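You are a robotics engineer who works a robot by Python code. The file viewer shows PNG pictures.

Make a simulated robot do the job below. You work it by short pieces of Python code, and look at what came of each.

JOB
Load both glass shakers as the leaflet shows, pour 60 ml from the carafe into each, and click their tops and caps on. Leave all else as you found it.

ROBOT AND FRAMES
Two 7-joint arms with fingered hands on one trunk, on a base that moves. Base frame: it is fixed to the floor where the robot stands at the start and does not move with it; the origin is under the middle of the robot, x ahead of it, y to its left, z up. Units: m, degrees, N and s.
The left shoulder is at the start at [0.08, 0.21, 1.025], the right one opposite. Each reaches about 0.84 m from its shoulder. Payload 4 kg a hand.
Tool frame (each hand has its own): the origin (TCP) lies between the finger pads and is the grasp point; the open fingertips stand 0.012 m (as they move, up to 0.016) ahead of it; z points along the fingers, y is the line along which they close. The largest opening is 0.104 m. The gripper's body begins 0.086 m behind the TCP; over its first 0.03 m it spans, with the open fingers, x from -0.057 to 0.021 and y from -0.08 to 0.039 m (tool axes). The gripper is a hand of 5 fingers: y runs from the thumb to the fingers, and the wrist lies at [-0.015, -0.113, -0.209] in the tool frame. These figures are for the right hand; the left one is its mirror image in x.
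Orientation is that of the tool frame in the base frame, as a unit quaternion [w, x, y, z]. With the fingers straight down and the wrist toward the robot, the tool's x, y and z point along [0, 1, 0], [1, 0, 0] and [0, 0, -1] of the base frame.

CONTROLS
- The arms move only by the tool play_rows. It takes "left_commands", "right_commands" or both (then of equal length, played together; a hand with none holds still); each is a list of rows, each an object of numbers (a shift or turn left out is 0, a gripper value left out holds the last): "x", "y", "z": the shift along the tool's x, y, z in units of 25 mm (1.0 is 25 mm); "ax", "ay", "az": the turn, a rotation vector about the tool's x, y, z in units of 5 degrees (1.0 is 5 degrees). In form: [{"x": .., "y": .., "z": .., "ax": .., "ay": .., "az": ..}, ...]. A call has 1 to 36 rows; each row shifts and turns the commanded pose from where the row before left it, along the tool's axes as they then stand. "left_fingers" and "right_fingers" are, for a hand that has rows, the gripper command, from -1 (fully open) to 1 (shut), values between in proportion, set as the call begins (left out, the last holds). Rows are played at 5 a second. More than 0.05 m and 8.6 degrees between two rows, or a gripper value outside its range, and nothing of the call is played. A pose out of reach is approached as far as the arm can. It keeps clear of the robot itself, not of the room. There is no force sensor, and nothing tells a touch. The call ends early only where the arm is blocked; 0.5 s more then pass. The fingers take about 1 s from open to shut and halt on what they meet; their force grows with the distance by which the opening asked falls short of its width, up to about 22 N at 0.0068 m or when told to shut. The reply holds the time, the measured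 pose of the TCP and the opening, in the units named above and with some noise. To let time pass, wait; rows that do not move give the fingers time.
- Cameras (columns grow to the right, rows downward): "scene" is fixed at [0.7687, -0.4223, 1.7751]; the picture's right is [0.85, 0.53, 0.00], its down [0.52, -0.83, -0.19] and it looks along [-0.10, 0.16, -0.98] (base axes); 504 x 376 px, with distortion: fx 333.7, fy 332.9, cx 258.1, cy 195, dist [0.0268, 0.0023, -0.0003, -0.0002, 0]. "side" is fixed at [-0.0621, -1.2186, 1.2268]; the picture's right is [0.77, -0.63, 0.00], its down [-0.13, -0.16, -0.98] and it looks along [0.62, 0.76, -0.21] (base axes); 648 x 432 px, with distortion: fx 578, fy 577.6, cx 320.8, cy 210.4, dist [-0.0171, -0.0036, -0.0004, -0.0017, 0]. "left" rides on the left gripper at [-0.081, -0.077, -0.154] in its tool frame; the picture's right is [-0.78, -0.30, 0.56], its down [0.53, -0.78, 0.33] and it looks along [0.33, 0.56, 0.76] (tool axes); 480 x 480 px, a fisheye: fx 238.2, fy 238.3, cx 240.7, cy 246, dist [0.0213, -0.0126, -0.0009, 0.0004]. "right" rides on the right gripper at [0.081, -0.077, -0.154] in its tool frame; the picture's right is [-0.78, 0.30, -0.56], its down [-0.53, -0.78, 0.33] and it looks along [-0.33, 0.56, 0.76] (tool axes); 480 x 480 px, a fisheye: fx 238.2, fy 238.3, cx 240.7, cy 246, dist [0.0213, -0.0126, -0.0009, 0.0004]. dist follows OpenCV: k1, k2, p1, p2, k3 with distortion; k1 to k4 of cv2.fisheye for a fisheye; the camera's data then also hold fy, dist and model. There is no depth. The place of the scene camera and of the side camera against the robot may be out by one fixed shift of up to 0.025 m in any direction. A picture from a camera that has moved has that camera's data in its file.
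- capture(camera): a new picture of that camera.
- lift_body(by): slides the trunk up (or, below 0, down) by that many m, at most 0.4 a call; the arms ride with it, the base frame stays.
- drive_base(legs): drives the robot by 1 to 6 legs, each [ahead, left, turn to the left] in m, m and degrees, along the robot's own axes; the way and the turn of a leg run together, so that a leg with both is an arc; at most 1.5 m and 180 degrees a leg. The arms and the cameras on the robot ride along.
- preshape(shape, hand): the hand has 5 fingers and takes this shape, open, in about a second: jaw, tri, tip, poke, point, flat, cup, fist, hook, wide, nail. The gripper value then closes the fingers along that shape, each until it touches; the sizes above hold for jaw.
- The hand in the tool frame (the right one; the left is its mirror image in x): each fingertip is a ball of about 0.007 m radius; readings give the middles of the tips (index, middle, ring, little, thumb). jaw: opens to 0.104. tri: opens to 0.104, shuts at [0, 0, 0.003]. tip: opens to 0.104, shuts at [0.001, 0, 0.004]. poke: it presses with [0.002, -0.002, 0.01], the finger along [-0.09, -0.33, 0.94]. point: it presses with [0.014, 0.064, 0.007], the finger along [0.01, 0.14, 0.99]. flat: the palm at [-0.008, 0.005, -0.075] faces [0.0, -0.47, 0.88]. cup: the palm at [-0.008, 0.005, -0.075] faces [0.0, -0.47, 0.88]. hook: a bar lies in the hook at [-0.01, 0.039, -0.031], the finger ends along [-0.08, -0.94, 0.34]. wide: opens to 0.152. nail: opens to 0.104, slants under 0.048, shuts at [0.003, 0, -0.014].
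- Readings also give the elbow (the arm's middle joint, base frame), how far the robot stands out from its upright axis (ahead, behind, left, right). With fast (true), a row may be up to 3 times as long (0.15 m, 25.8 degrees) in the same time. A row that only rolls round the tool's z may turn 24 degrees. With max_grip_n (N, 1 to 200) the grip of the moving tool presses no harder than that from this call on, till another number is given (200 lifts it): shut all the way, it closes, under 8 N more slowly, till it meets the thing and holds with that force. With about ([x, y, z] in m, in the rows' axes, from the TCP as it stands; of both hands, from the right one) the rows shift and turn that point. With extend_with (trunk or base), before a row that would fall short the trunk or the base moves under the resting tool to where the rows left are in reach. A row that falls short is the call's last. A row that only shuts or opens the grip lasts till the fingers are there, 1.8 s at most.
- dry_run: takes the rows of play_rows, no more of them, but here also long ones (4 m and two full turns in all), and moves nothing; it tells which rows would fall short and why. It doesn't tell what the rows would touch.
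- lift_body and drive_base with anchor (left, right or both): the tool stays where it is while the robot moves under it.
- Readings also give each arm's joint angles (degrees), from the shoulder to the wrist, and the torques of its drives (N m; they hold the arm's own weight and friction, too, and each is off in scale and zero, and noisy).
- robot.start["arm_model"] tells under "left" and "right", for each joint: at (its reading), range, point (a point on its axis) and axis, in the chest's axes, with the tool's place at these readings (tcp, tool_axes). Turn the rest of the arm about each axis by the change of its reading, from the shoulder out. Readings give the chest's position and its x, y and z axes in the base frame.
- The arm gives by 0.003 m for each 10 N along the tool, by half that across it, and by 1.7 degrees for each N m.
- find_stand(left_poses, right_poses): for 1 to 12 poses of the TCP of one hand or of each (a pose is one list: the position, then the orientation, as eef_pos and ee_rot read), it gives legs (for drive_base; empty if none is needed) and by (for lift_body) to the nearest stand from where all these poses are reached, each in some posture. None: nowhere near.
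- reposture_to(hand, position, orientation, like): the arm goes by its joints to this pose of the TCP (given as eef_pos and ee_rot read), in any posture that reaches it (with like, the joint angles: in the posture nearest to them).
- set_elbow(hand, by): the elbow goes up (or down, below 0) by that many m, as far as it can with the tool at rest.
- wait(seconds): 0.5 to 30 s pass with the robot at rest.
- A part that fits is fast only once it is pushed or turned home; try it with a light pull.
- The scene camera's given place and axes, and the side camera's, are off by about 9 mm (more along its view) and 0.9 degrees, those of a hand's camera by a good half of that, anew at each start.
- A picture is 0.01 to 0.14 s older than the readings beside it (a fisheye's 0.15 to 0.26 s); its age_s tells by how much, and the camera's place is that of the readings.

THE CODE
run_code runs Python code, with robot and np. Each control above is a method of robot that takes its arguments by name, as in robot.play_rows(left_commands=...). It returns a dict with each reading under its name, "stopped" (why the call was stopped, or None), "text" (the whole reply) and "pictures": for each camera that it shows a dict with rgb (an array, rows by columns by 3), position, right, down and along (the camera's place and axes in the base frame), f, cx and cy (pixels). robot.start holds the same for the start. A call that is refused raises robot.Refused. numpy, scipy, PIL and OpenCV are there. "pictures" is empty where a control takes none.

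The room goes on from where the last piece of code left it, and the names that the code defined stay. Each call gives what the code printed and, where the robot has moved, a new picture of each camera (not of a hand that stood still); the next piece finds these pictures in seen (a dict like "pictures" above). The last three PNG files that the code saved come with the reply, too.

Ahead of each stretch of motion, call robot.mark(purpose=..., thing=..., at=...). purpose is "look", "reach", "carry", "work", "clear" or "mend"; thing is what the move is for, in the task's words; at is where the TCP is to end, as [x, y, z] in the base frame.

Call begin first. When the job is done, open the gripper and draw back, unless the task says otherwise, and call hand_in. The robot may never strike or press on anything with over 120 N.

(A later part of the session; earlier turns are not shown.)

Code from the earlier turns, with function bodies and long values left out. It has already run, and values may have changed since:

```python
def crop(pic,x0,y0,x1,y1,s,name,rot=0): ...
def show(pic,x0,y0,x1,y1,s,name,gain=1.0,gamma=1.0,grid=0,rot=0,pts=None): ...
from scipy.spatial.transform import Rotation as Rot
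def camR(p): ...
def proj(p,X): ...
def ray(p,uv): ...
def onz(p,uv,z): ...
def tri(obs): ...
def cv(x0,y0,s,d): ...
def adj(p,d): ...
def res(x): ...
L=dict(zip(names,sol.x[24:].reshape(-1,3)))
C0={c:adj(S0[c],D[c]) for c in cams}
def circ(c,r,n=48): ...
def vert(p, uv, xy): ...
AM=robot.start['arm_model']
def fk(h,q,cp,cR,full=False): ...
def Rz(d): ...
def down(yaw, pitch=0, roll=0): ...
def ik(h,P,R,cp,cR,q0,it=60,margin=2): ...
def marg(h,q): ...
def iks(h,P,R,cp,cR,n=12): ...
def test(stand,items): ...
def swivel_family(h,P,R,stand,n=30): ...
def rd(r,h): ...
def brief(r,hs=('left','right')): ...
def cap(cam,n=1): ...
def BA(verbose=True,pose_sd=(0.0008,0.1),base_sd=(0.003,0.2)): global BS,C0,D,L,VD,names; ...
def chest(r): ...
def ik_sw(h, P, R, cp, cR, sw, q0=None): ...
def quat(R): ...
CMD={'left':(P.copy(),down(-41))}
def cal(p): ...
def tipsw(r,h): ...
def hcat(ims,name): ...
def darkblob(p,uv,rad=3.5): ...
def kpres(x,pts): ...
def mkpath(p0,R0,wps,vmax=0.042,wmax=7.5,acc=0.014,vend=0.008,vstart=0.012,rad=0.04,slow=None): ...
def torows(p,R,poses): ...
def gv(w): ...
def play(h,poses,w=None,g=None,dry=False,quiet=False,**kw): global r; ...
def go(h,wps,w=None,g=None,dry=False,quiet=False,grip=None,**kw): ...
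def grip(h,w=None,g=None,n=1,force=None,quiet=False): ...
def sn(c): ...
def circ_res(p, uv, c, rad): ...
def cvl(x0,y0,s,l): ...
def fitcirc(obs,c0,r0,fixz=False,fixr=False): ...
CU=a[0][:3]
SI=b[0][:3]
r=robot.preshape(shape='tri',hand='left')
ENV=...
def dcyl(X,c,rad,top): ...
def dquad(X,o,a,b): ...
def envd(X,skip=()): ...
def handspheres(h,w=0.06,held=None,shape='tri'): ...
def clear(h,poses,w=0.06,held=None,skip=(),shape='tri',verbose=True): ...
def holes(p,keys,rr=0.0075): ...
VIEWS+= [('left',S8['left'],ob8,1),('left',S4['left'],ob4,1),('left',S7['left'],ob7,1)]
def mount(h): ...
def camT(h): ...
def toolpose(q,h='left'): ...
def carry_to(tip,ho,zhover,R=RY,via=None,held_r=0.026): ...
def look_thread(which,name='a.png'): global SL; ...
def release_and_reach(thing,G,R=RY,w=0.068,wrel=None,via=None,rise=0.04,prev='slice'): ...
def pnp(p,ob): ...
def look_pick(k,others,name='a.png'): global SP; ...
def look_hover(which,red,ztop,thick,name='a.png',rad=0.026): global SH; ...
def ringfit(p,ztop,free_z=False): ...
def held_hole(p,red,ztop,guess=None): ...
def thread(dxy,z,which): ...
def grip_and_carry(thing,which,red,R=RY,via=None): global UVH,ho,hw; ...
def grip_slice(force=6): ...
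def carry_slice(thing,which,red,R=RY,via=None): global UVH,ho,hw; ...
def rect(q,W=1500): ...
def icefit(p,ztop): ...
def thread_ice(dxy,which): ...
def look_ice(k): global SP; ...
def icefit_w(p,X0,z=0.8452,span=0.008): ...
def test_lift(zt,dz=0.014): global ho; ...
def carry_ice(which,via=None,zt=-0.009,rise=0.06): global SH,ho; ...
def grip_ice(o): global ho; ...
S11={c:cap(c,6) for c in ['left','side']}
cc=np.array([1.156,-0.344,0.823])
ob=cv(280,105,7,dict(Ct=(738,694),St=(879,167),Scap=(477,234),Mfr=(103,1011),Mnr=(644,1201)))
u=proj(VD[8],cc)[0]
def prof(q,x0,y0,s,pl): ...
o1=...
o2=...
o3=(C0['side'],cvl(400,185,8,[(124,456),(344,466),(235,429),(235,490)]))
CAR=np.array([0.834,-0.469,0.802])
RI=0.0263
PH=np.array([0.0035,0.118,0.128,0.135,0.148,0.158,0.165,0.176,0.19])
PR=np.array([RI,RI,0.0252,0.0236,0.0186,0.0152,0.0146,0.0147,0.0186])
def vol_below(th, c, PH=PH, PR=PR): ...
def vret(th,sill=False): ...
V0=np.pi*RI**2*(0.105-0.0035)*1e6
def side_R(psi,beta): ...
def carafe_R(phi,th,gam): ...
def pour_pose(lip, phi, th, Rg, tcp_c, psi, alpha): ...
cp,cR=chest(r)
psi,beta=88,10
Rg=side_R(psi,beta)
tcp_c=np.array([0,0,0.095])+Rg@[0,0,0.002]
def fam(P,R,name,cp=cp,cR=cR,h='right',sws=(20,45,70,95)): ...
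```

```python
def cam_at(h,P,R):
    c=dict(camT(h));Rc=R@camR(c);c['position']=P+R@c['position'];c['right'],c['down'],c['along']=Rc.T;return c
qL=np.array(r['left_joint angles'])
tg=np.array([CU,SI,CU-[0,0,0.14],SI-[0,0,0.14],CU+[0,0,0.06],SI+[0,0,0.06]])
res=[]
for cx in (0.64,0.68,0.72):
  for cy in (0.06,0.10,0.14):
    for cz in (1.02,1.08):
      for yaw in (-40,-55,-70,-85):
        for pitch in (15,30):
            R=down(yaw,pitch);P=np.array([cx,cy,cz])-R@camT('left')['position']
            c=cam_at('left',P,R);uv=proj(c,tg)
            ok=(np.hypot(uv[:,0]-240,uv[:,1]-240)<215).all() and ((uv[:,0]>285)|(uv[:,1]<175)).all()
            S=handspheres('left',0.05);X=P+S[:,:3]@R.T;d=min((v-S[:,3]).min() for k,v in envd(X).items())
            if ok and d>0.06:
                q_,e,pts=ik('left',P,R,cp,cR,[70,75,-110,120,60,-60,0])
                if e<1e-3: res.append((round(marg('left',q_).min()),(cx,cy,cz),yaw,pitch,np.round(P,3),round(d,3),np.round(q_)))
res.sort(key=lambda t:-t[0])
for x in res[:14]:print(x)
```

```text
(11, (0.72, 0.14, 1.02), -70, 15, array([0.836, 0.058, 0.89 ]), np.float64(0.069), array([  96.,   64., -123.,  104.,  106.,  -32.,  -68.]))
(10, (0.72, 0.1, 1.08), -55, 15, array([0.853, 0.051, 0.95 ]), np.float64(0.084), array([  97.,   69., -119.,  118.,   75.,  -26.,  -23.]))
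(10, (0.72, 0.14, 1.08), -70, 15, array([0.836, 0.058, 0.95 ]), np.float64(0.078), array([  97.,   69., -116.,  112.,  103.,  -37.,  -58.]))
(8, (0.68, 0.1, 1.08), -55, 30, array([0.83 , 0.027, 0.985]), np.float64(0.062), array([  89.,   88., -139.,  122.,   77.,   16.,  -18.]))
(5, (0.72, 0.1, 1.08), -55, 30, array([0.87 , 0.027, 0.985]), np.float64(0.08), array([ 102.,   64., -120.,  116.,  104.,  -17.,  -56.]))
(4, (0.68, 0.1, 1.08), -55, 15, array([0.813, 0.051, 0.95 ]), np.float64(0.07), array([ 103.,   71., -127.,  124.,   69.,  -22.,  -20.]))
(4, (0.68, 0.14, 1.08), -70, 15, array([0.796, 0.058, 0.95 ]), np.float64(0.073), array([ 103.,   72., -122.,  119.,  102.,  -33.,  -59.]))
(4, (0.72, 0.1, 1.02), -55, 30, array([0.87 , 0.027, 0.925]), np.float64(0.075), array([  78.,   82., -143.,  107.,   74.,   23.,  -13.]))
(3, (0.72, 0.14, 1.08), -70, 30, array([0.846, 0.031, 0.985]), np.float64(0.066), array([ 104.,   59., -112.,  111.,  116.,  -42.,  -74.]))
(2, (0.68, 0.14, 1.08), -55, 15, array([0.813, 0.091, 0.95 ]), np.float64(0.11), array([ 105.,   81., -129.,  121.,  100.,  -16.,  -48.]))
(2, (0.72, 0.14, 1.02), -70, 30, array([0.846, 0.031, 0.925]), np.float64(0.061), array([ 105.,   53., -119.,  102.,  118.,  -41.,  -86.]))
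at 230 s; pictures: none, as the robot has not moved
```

```python
import inspect,time
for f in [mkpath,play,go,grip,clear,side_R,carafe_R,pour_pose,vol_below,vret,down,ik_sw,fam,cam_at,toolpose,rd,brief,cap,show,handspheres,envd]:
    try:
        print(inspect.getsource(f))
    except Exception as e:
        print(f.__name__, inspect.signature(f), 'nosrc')
print(CMD)
print(ENV if len(str(ENV))<3000 else str(ENV)[:3000])
```

```text
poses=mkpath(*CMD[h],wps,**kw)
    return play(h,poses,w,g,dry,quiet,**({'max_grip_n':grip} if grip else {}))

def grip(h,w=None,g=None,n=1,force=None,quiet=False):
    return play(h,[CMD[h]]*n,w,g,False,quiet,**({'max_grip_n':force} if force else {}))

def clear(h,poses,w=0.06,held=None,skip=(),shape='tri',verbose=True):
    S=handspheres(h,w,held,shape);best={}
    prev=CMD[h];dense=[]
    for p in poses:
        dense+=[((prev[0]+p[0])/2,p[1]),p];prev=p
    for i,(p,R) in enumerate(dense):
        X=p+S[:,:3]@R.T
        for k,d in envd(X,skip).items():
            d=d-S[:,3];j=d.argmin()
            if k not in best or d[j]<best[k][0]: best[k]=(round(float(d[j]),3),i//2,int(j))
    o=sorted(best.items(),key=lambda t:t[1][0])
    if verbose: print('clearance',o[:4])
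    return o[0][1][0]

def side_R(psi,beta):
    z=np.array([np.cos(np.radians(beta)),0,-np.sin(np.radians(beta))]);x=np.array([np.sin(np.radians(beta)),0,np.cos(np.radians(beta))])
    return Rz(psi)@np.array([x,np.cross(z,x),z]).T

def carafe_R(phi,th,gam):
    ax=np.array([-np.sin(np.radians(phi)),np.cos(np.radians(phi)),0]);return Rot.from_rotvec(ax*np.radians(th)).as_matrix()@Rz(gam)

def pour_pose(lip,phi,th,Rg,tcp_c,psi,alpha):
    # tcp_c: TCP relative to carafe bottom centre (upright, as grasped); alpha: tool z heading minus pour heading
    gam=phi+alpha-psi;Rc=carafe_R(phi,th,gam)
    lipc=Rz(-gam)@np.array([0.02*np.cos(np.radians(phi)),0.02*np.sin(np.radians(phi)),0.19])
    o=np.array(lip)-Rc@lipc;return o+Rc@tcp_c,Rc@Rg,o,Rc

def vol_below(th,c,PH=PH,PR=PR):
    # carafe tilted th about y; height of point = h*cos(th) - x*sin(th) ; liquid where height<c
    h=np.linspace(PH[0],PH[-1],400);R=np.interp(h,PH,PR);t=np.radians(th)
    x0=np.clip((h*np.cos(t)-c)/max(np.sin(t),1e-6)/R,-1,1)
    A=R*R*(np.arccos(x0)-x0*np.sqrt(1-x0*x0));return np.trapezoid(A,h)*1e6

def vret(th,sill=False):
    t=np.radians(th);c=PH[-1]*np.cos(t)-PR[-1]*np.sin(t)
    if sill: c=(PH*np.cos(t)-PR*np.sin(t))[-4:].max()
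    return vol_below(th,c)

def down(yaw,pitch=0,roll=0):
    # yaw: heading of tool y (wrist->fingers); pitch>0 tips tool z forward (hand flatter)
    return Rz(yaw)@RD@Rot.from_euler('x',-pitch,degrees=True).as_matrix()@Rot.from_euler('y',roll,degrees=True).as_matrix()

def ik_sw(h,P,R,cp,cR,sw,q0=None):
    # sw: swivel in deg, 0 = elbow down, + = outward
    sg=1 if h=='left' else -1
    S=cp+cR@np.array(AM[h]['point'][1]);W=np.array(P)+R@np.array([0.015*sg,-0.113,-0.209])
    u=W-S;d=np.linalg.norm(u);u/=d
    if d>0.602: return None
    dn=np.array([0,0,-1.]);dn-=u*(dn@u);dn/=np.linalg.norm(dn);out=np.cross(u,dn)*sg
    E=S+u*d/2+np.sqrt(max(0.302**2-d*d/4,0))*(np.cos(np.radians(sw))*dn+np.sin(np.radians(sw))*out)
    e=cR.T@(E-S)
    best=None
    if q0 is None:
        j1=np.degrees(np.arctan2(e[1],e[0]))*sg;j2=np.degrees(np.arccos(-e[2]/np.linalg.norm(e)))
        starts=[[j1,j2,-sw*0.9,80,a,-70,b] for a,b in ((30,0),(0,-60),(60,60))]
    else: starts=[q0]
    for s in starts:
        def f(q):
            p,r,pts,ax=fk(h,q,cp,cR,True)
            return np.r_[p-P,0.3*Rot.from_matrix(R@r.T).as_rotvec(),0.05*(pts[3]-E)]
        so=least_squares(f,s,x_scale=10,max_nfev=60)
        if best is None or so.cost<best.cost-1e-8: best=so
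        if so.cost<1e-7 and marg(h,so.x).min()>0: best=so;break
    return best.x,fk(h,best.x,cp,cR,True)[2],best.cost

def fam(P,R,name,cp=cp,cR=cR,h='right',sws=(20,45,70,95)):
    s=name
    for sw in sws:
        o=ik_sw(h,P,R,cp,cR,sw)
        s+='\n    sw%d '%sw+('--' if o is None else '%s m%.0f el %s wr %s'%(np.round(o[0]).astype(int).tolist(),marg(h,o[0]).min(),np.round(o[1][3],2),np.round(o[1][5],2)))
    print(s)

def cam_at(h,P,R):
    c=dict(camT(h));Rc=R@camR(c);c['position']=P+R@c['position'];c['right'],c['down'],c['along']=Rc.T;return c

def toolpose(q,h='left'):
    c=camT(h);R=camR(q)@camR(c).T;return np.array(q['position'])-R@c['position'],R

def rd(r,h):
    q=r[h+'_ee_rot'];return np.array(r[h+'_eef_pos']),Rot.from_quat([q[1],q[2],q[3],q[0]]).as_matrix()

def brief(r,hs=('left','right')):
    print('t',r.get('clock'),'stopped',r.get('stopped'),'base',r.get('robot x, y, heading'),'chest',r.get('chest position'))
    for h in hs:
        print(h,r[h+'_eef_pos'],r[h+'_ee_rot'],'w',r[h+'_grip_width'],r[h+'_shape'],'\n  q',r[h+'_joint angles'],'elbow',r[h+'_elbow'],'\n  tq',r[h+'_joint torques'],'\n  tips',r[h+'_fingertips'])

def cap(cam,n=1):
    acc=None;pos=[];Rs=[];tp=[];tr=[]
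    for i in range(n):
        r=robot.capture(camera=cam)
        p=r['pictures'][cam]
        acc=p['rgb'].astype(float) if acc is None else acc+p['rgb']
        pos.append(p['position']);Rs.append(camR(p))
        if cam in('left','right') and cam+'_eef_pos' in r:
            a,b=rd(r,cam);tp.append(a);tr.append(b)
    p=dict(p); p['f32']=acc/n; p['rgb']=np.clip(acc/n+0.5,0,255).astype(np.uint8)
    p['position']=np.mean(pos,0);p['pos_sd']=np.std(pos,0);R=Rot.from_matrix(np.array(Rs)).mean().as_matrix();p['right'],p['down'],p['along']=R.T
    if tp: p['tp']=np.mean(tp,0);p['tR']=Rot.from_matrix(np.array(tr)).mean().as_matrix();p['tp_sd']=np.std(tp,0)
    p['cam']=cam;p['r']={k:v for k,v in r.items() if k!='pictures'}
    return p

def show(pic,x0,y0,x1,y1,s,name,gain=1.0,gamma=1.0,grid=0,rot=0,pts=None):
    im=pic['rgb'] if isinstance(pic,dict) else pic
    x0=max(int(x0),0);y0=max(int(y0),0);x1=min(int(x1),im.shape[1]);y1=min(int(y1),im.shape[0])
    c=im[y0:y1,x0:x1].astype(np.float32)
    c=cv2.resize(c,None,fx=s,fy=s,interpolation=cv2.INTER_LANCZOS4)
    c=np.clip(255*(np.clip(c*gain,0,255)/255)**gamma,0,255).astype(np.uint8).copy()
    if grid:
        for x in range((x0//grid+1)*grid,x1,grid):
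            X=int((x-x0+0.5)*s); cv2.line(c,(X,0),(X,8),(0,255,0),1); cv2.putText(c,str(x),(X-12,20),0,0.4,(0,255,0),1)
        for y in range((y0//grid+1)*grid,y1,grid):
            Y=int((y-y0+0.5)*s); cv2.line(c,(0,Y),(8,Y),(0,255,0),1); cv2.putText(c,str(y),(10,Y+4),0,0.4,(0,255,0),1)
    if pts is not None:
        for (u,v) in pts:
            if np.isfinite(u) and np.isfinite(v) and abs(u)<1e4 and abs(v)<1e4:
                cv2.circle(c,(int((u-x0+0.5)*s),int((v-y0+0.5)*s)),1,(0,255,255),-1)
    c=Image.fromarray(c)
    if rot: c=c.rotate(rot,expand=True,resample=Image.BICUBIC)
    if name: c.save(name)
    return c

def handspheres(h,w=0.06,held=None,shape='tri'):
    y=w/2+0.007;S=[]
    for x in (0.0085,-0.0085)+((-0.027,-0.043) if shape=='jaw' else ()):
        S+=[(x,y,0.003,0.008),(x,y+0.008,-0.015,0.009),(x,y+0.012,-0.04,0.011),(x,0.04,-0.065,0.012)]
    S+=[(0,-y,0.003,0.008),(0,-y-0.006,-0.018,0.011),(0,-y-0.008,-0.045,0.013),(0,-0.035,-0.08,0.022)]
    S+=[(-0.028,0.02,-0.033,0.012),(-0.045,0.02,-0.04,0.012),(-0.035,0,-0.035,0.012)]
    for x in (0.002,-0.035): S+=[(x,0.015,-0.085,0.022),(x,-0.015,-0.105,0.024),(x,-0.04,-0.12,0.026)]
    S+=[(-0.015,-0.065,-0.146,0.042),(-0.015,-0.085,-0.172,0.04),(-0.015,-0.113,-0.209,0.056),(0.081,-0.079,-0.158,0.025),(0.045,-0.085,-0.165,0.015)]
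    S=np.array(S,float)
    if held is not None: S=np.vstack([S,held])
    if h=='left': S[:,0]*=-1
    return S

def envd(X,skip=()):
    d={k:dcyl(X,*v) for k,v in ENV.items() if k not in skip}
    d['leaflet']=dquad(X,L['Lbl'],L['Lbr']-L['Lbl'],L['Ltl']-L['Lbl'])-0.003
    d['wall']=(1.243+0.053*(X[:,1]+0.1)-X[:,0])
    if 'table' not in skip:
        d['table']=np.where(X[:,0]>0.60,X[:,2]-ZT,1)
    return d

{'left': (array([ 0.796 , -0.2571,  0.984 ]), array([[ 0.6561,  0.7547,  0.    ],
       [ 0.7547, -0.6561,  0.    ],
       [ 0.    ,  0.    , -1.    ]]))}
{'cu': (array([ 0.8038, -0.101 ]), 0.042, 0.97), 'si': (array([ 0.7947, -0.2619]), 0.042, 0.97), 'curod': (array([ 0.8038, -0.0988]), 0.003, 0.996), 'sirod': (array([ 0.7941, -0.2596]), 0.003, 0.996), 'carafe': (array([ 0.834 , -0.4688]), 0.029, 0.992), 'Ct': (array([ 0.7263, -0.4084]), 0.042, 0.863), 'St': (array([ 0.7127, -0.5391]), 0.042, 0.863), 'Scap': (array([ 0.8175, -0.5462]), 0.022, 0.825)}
at 230 s; pictures: none, as the robot has not moved
```

```python
pa=cap('scene',4);pb=cap('side',4);pc=cap('left',4)
show(pa,0,0,504,376,2,'a.png');show(pb,250,100,648,400,3,'b.png');show(pc,0,0,480,480,2,'c.png')
brief(pb['r'])
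```

```text
t None stopped None base None chest None
Traceback (most recent call last):
  File "code101", line 3, in <module>
    brief(pb['r'])
    ~~~~~^^^^^^^^^
  File "code11", line 7, in brief
    print(h,r[h+'_eef_pos'],r[h+'_ee_rot'],'w',r[h+'_grip_width'],r[h+'_shape'],'\n  q',r[h+'_joint angles'],'elbow',r[h+'_elbow'],'\n  tq',r[h+'_joint torques'],'\n  tips',r[h+'_fingertips'])
            ~^^^^^^^^^^^^^^
KeyError: 'left_eef_pos'
at 230 s; pictures: a.png, b.png, c.png
```

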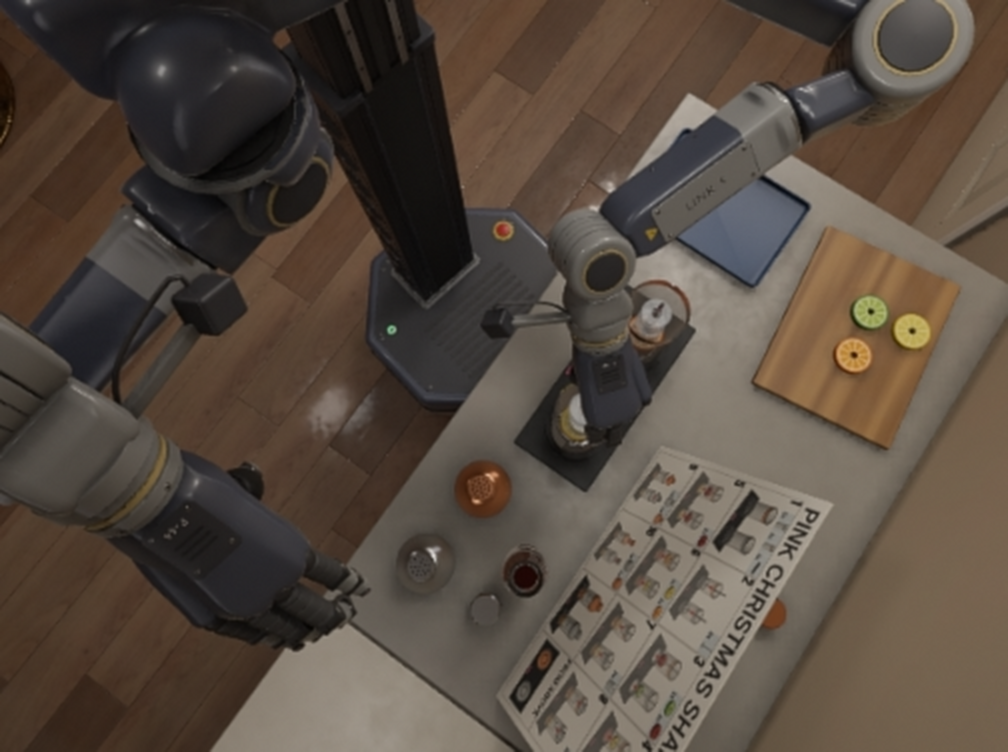

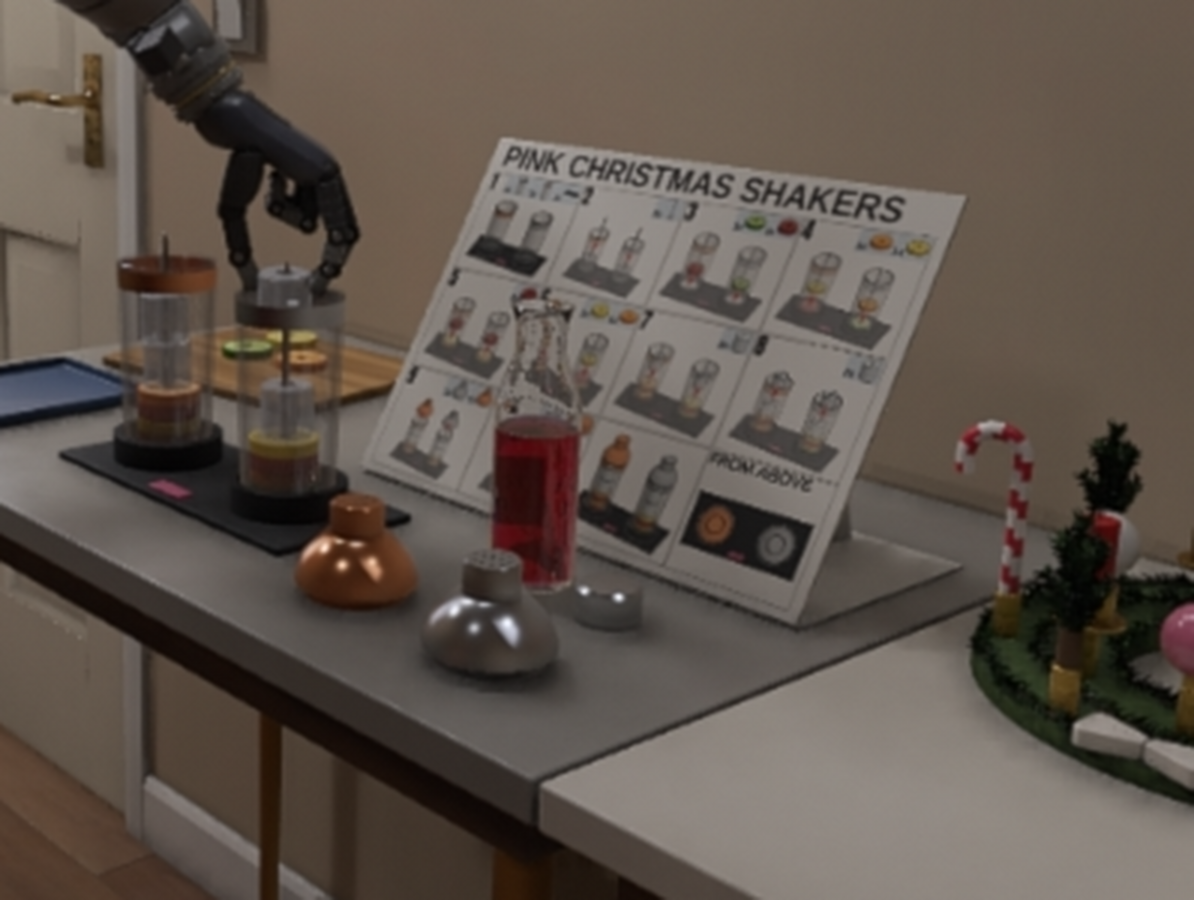

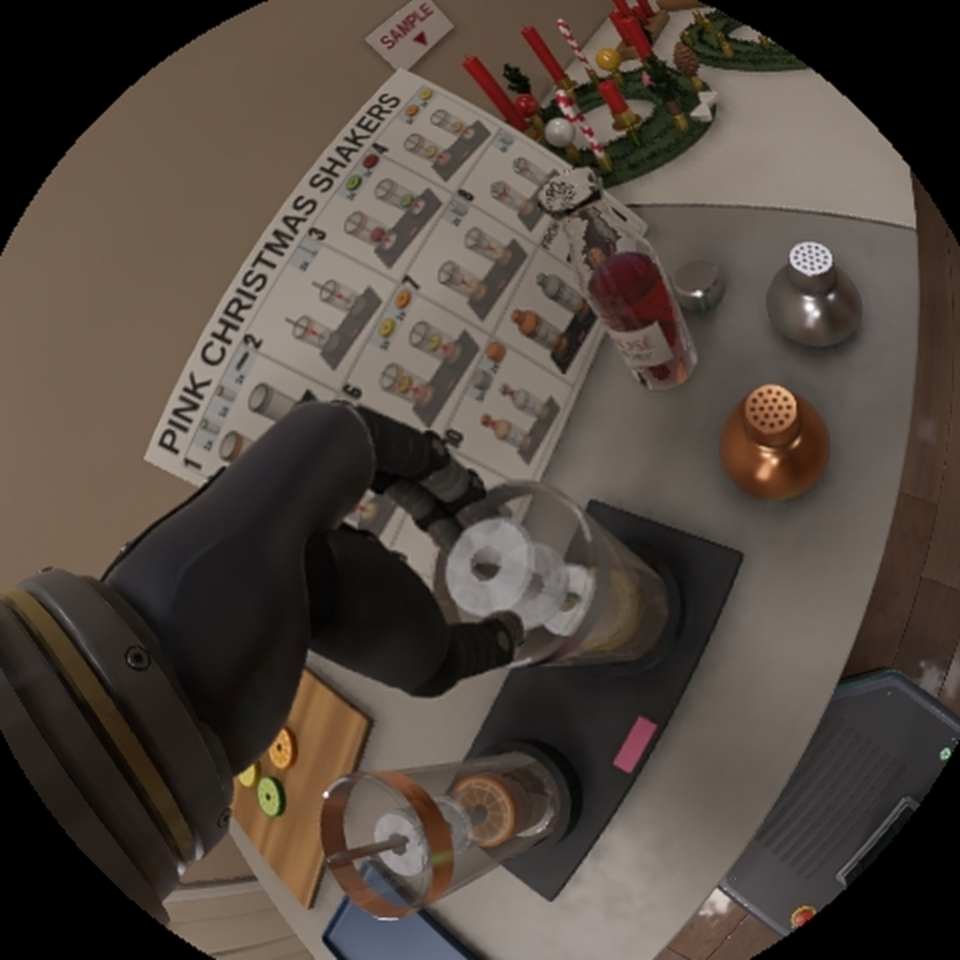

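```python
r=robot.capture(camera='right');print([k for k in r.keys()])
pr=cap('right',12);print(pr.get('tp'),pr.get('tR'))
P0,R0=CMD['left']
for PK,RK in (((0.853,0.051,0.95),down(-55,15)),((0.836,0.058,0.95),down(-70,15)),((0.85,0.06,1.0),down(-55,15))):
    PK=np.array(PK)
    wps=[(P0+[0,0,0.06],R0),((0.84,0.03,1.05),RK),(PK,RK)]
    ps=mkpath(P0,R0,wps)
    play('left',ps,dry=True);clear('left',ps[4:],w=0.05)
    c=cam_at('left',PK,RK);c={**pc,**c}
    print(c['position'],proj(c,[CU,SI,[CU[0],CU[1],0.83],[SI[0],SI[1],0.83],[CU[0],CU[1],1.05],[SI[0],SI[1],1.05]]).round().tolist(), proj(c,[PK]).round())
print(CU,SI,CAR)
```

```text
['stopped', 'text', 'taken', 'pictures']
None None
14 rows: every row is in reach
clearance [('sirod', (0.031, 0, 0)), ('si', (0.037, 0, 0)), ('curod', (0.037, 1, 8)), ('cu', (0.049, 0, 8))]
[0.7196 0.0998 1.0798] [[317.0, 132.0], [333.0, 72.0], [362.0, 217.0], [368.0, 143.0], [269.0, 62.0], [302.0, 26.0]] [[242. 287.]]
14 rows: every row is in reach
clearance [('sirod', (0.028, 0, 0)), ('curod', (0.036, 1, 8)), ('si', (0.037, 0, 0)), ('cu', (0.047, 0, 8))]
[0.7198 0.1396 1.0798] [[272.0, 144.0], [278.0, 94.0], [323.0, 216.0], [318.0, 154.0], [225.0, 88.0], [248.0, 57.0]] [[242. 287.]]
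13 rows: every row is in reach
clearance [('sirod', (0.03, 0, 0)), ('curod', (0.036, 1, 8)), ('si', (0.037, 0, 0)), ('cu', (0.05, 0, 8))]
[0.7166 0.1088 1.1298] [[336.0, 163.0], [346.0, 97.0], [369.0, 232.0], [374.0, 161.0], [300.0, 103.0], [321.0, 54.0]] [[242. 287.]]
[ 0.8038 -0.101   0.9684] [ 0.7947 -0.2619  0.97  ] [ 0.834 -0.469  0.802]
at 230 s; pictures: scene, side
```

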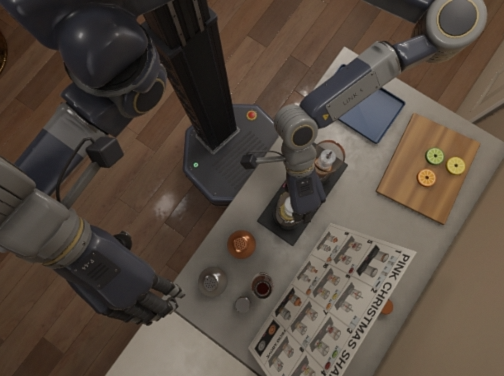

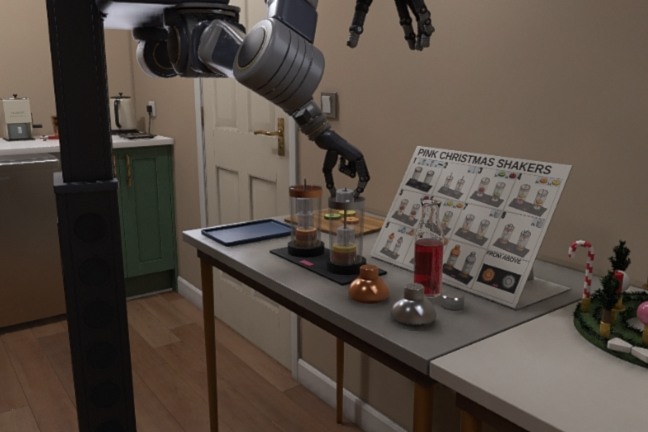

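```python
PK=np.array([0.853,0.051,0.95]);RK=down(-55,15)
robot.mark(purpose='clear',thing='ice tube in the silver shaker',at=PK.tolist())
grip('left',w=0.05)
P0,R0=CMD['left']
go('left',[(P0+[0,0,0.062],R0),((0.845,0.035,1.05),RK),(PK,RK)])
brief(r)
pb=cap('side',8);pc=cap('left',8)
show(pb,260,160,480,340,5,'b.png');show(pc,200,0,480,280,4,'c.png')
```

```text
t 231.6 1 rows; stopped None pos [ 0.7947 -0.2586  0.9835] err mm [-1.3 -1.5 -0.5] deg [ 0.2  0.1 -0.1] w 0.0497 elbow [0.8504, 0.0925, 1.2636] q [3.3, 85.3, -105.2, 100.7, 44.3, -68.4, 84.6] chest [0.427, -0.0559, 1.2834]
t 236.3 14 rows; stopped None pos [0.8523 0.0518 0.9497] err mm [-0.7  0.8 -0.3] deg [-0.  -0.1 -0.2] w 0.0509 elbow [0.5191, 0.1, 0.9818] q [72.4, -5.0, -38.6, 118.1, 46.6, -94.3, -62.8] chest [0.4255, -0.0557, 1.2793]
t 236.3 stopped None base [0.4276, -0.0524, -14.3] chest [0.4255, -0.0557, 1.2793]
left [0.8523, 0.0518, 0.9497] [0.125, 0.946, 0.296, 0.04] w 0.0509 tri 
  q [72.4, -5.0, -38.6, 118.1, 46.6, -94.3, -62.8] elbow [0.5191, 0.1, 0.9818] 
  tq [-0.97, 2.23, -0.35, 5.24, 0.81, 0.57, 0.04] 
  tips [[-0.0091, 0.0329, 0.0042], [0.0093, 0.0326, 0.004], [0.024, -0.0067, -0.0543], [0.0367, -0.0073, -0.0623], [0.0, -0.0332, 0.0025]]
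right [0.6599, -0.506, 1.2862] [-0.001, 0.79, 0.612, 0.0] w 0.1038 jaw 
  q [83.0, 87.0, -28.5, 108.3, 91.3, -115.3, 21.0] elbow [0.4004, -0.5713, 1.2467] 
  tq [-0.06, 9.63, 2.44, -1.61, -0.18, 1.22, 0.09] 
  tips [[0.006, 0.0581, 0.003], [-0.0107, 0.0596, 0.0033], [-0.0279, 0.0592, 0.0001], [-0.0426, 0.0561, -0.0193], [0.0003, -0.0589, 0.0024]]
at 236 s; pictures: scene, left, side, b.png, c.png
```

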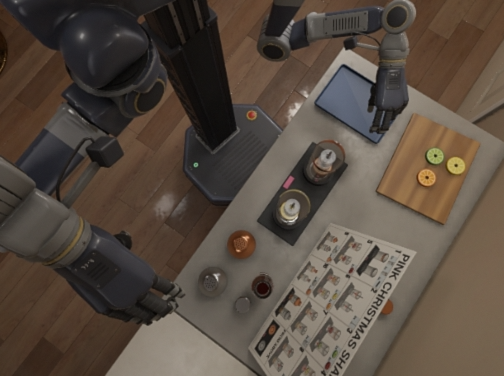

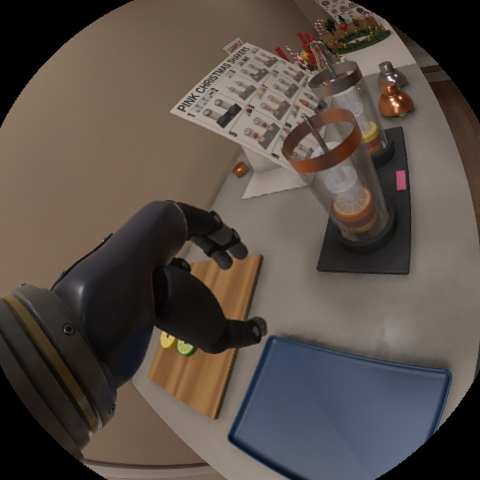

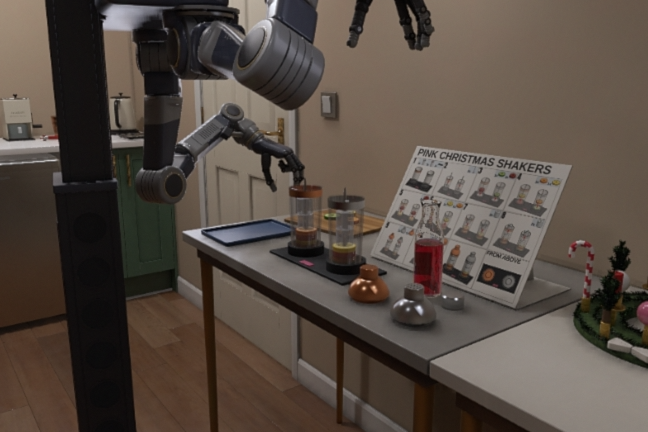

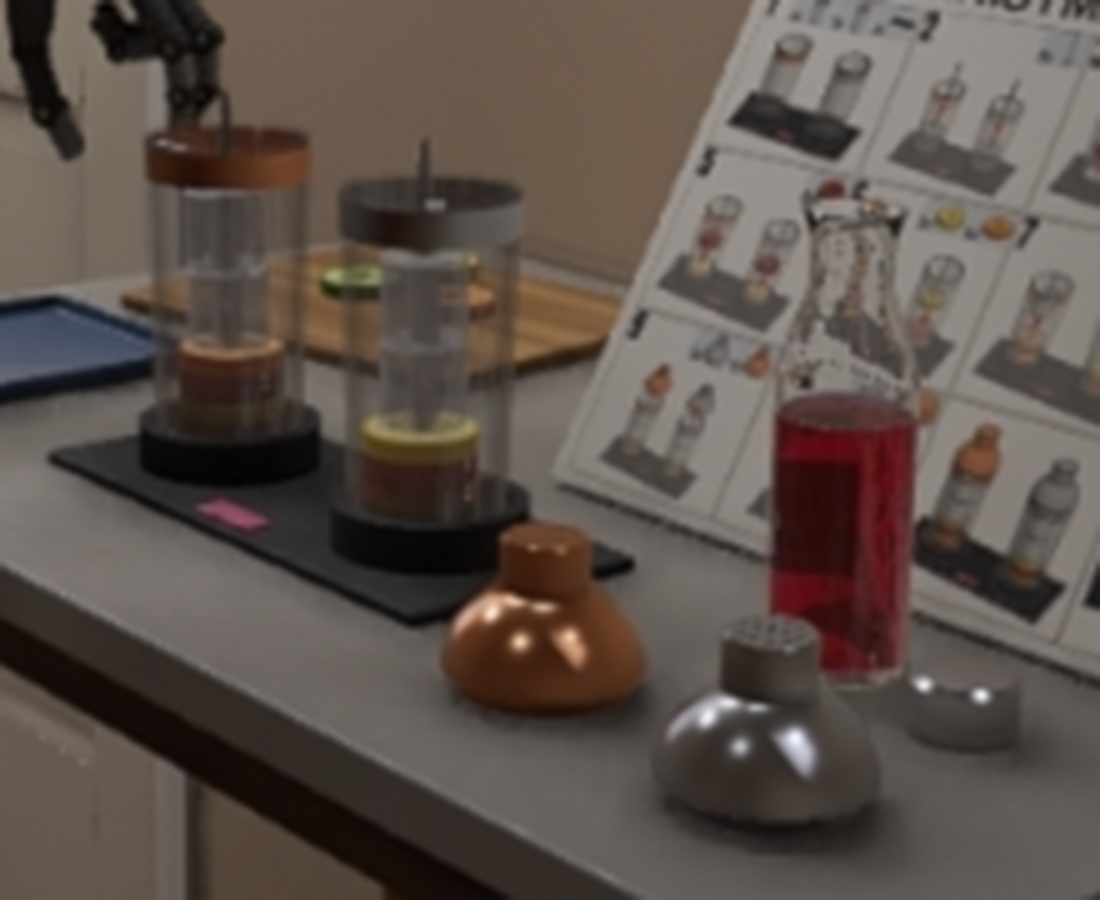

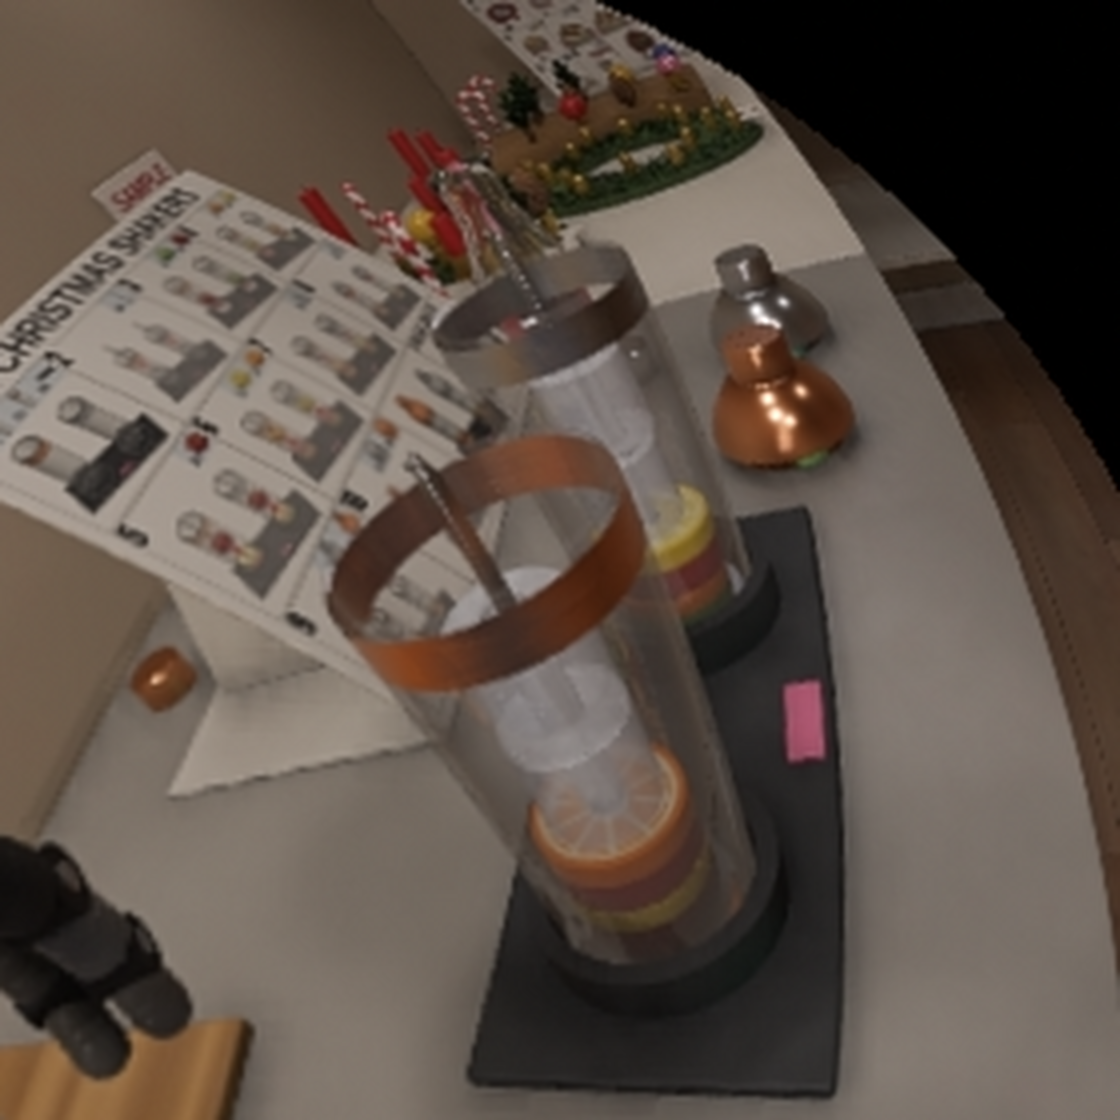

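```python
S12={'side':pb,'left':pc,'scene':cap('scene',8)}
pr=cap('right',20)
Pm,Rm=toolpose(cal(pr),'right');print(Pm,np.degrees(Rot.from_matrix(Rm@down(-14.4).T).as_rotvec()))
CMD['right']=(Pm.copy(),Rm.copy())
psi,beta=78,15
RG=side_R(psi,beta);hz=RG[:,2]
PG=np.array([CAR[0],CAR[1],CAR[2]+0.097])+0.002*hz
PRE=PG-0.06*hz+np.array([0,0,0.012])
wps=[(PG-0.11*hz+np.array([0,0,0.07]),RG),(PRE,RG)]
ps=mkpath(*CMD['right'],wps)
play('right',ps,dry=True);clear('right',ps,w=0.104,shape='jaw')
ps2=ps+mkpath(PRE,RG,[(PG,RG)])
play('right',ps2,dry=True);clear('right',ps2,w=0.104,shape='jaw',skip=('carafe',))
cp,cR=np.array([0.4255,-0.0557,1.2793]),Rz(-14.3)
fam(PG,RG,'grasp',cp,cR)
fam(PRE,RG,'pre',cp,cR)
print(AM['right']['range'])
q=np.array([83.0,87.0,-28.5,108.3,91.3,-115.3,21.0])
for p,R in ps2:
    q,e,pts=ik('right',p,R,cp,cR,q);print(np.round(p,3),np.round(q).astype(int),round(e,4),np.round(pts[3],2))
```

```text
[ 0.6588 -0.5065  1.2859] [ 0.0639  0.1947 -0.1794]
15 rows: every row is in reach
clearance [('carafe', (0.041, 14, 0)), ('leaflet', (0.044, 14, 13)), ('St', (0.057, 14, 17)), ('Scap', (0.057, 14, 21))]
19 rows: every row is in reach
clearance [('St', (0.017, 18, 28)), ('leaflet', (0.022, 18, 13)), ('Scap', (0.031, 18, 21)), ('Ct', (0.035, 18, 16))]
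grasp
    sw20 [55, 34, -29, 39, 95, -87, -29] m28 el [ 0.49 -0.42  1.02] wr [ 0.68 -0.65  0.94]
    sw45 [65, 40, -60, 39, 119, -79, -31] m36 el [ 0.47 -0.46  1.04] wr [ 0.68 -0.65  0.94]
    sw70 [69, 48, -86, 39, 144, -73, -37] m20 el [ 0.46 -0.5   1.08] wr [ 0.68 -0.65  0.94]
    sw95 [67, 56, -109, 39, 170, -70, -45] m-6 el [ 0.47 -0.53  1.12] wr [ 0.68 -0.65  0.94]
pre
    sw20 [55, 43, -24, 28, 94, -93, -30] m22 el [ 0.51 -0.46  1.05] wr [ 0.67 -0.7   0.97]
    sw45 [62, 47, -53, 28, 118, -87, -32] m26 el [ 0.48 -0.49  1.07] wr [ 0.67 -0.7   0.97]
    sw70 [65, 53, -80, 28, 143, -83, -36] m21 el [ 0.47 -0.51  1.1 ] wr [ 0.67 -0.7   0.97]
    sw95 [65, 59, -104, 28, 168, -80, -41] m-4 el [ 0.48 -0.54  1.13] wr [ 0.67 -0.7   0.97]
[[-107.0, 107.0], [-66.0, 124.0], [-147.0, 147.0], [2.0, 147.0], [-164.0, 164.0], [-115.0, 115.0], [-172.0, 172.0]]
[ 0.665 -0.509  1.273] [  84   84  -31  107   91 -113   20] 0.0002 [ 0.4  -0.57  1.23]
[ 0.677 -0.514  1.252] [  84   78  -33  106   90 -111   18] 0.0 [ 0.4  -0.56  1.2 ]
[ 0.691 -0.52   1.225] [  83   72  -35  103   88 -108   16] 0.0 [ 0.4  -0.55  1.17]
[ 0.706 -0.526  1.197] [  83   65  -37  100   88 -105   13] 0.0 [ 0.41 -0.54  1.14]
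[ 0.721 -0.533  1.169] [  82   60  -38   95   87 -102   10] 0.0 [ 0.41 -0.53  1.12]
[ 0.736 -0.539  1.141] [  81   55  -39   89   88 -100    6] 0.0 [ 0.42 -0.51  1.1 ]
[ 0.751 -0.545  1.113] [ 79  52 -39  82  89 -98   2] 0.0 [ 0.43 -0.5   1.08]
[ 0.765 -0.551  1.085] [ 76  50 -39  73  91 -96  -3] 0.0001 [ 0.44 -0.49  1.07]
[ 0.78  -0.558  1.058] [ 73  48 -38  63  95 -95  -8] 0.0001 [ 0.45 -0.49  1.07]
[ 0.795 -0.564  1.03 ] [ 69  49 -37  50  98 -94 -14] 0.0001 [ 0.46 -0.49  1.07]
[ 0.808 -0.565  1.001] [ 63  50 -35  35 103 -95 -21] 0.0 [ 0.49 -0.49  1.08]
[ 0.815 -0.555  0.974] [ 61  49 -35  30 103 -94 -25] 0.0 [ 0.5  -0.49  1.07]
[ 0.819 -0.541  0.952] [ 60  47 -36  29 103 -93 -28] 0.0 [ 0.5  -0.48  1.06]
[ 0.821 -0.53   0.936] [ 59  45 -36  29 103 -91 -29] 0.0 [ 0.5  -0.47  1.06]
[ 0.822 -0.524  0.926] [ 58  45 -36  28 103 -91 -31] 0.0002 [ 0.5  -0.47  1.06]
[ 0.825 -0.51   0.919] [ 59  42 -36  31 103 -89 -30] 0.0 [ 0.49 -0.46  1.05]
[ 0.829 -0.491  0.91 ] [ 59  39 -37  35 102 -87 -29] 0.0 [ 0.49 -0.45  1.04]
[ 0.833 -0.476  0.903] [ 59  37 -37  37 101 -86 -29] 0.0 [ 0.49 -0.44  1.03]
[ 0.834 -0.467  0.898] [ 58  35 -37  39 101 -85 -29] 0.0001 [ 0.49 -0.43  1.03]
at 236 s; pictures: scene, side
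```

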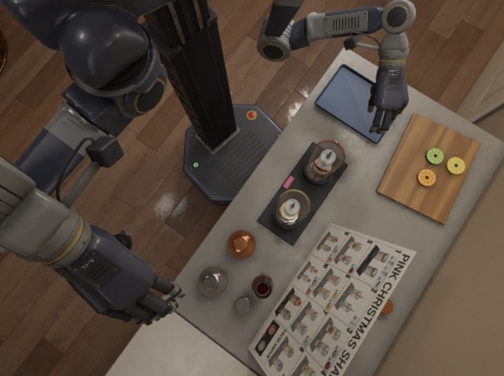

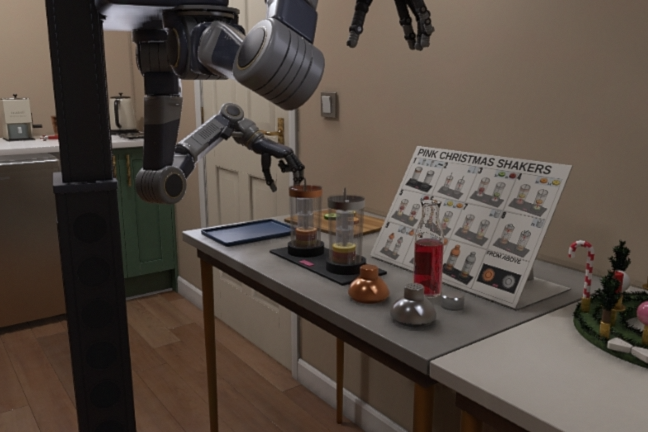

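```python
robot.mark(purpose='reach',thing='carafe',at=PG.tolist())
play('right',ps,g=-1)
brief(r,('right',))
pr=cal(cap('right',12));pb=cal(cap('side',4));pa=cal(cap('scene',4))
CARP=np.vstack([circ([CAR[0],CAR[1],CAR[2]+h],R_) for h,R_ in ((0,0.0285),(0.105,0.0263),(0.19,0.021))])
show(pr,0,0,480,480,2.2,'c.png',pts=proj(pr,CARP))
show(pa,150,180,350,376,5,'a.png');show(pb,250,100,648,400,3,'b.png')
```

```text
t 240.4 15 rows; stopped None pos [ 0.8242 -0.5234  0.928 ] err mm [1.8 0.4 2. ] deg [-0.1 -0.1 -0.2] w 0.1038 elbow [0.4902, -0.4705, 1.0501] q [59.5, 43.9, -38.3, 31.1, 104.7, -89.7, -29.4] chest [0.4263, -0.0559, 1.2798]
t 240.4 stopped None base [0.4276, -0.0524, -14.3] chest [0.4263, -0.0559, 1.2798]
right [0.8242, -0.5234, 0.928] [-0.381, 0.617, 0.499, 0.474] w 0.1038 jaw 
  q [59.5, 43.9, -38.3, 31.1, 104.7, -89.7, -29.4] elbow [0.4902, -0.4705, 1.0501] 
  tq [0.35, 11.3, 1.63, 6.7, 1.29, -0.31, 0.03] 
  tips [[0.006, 0.0581, 0.003], [-0.0107, 0.0596, 0.0033], [-0.0279, 0.0592, 0.0001], [-0.0426, 0.0561, -0.0193], [0.0003, -0.0589, 0.0024]]
at 240 s; pictures: scene, right, side, c.png, a.png, b.png
```

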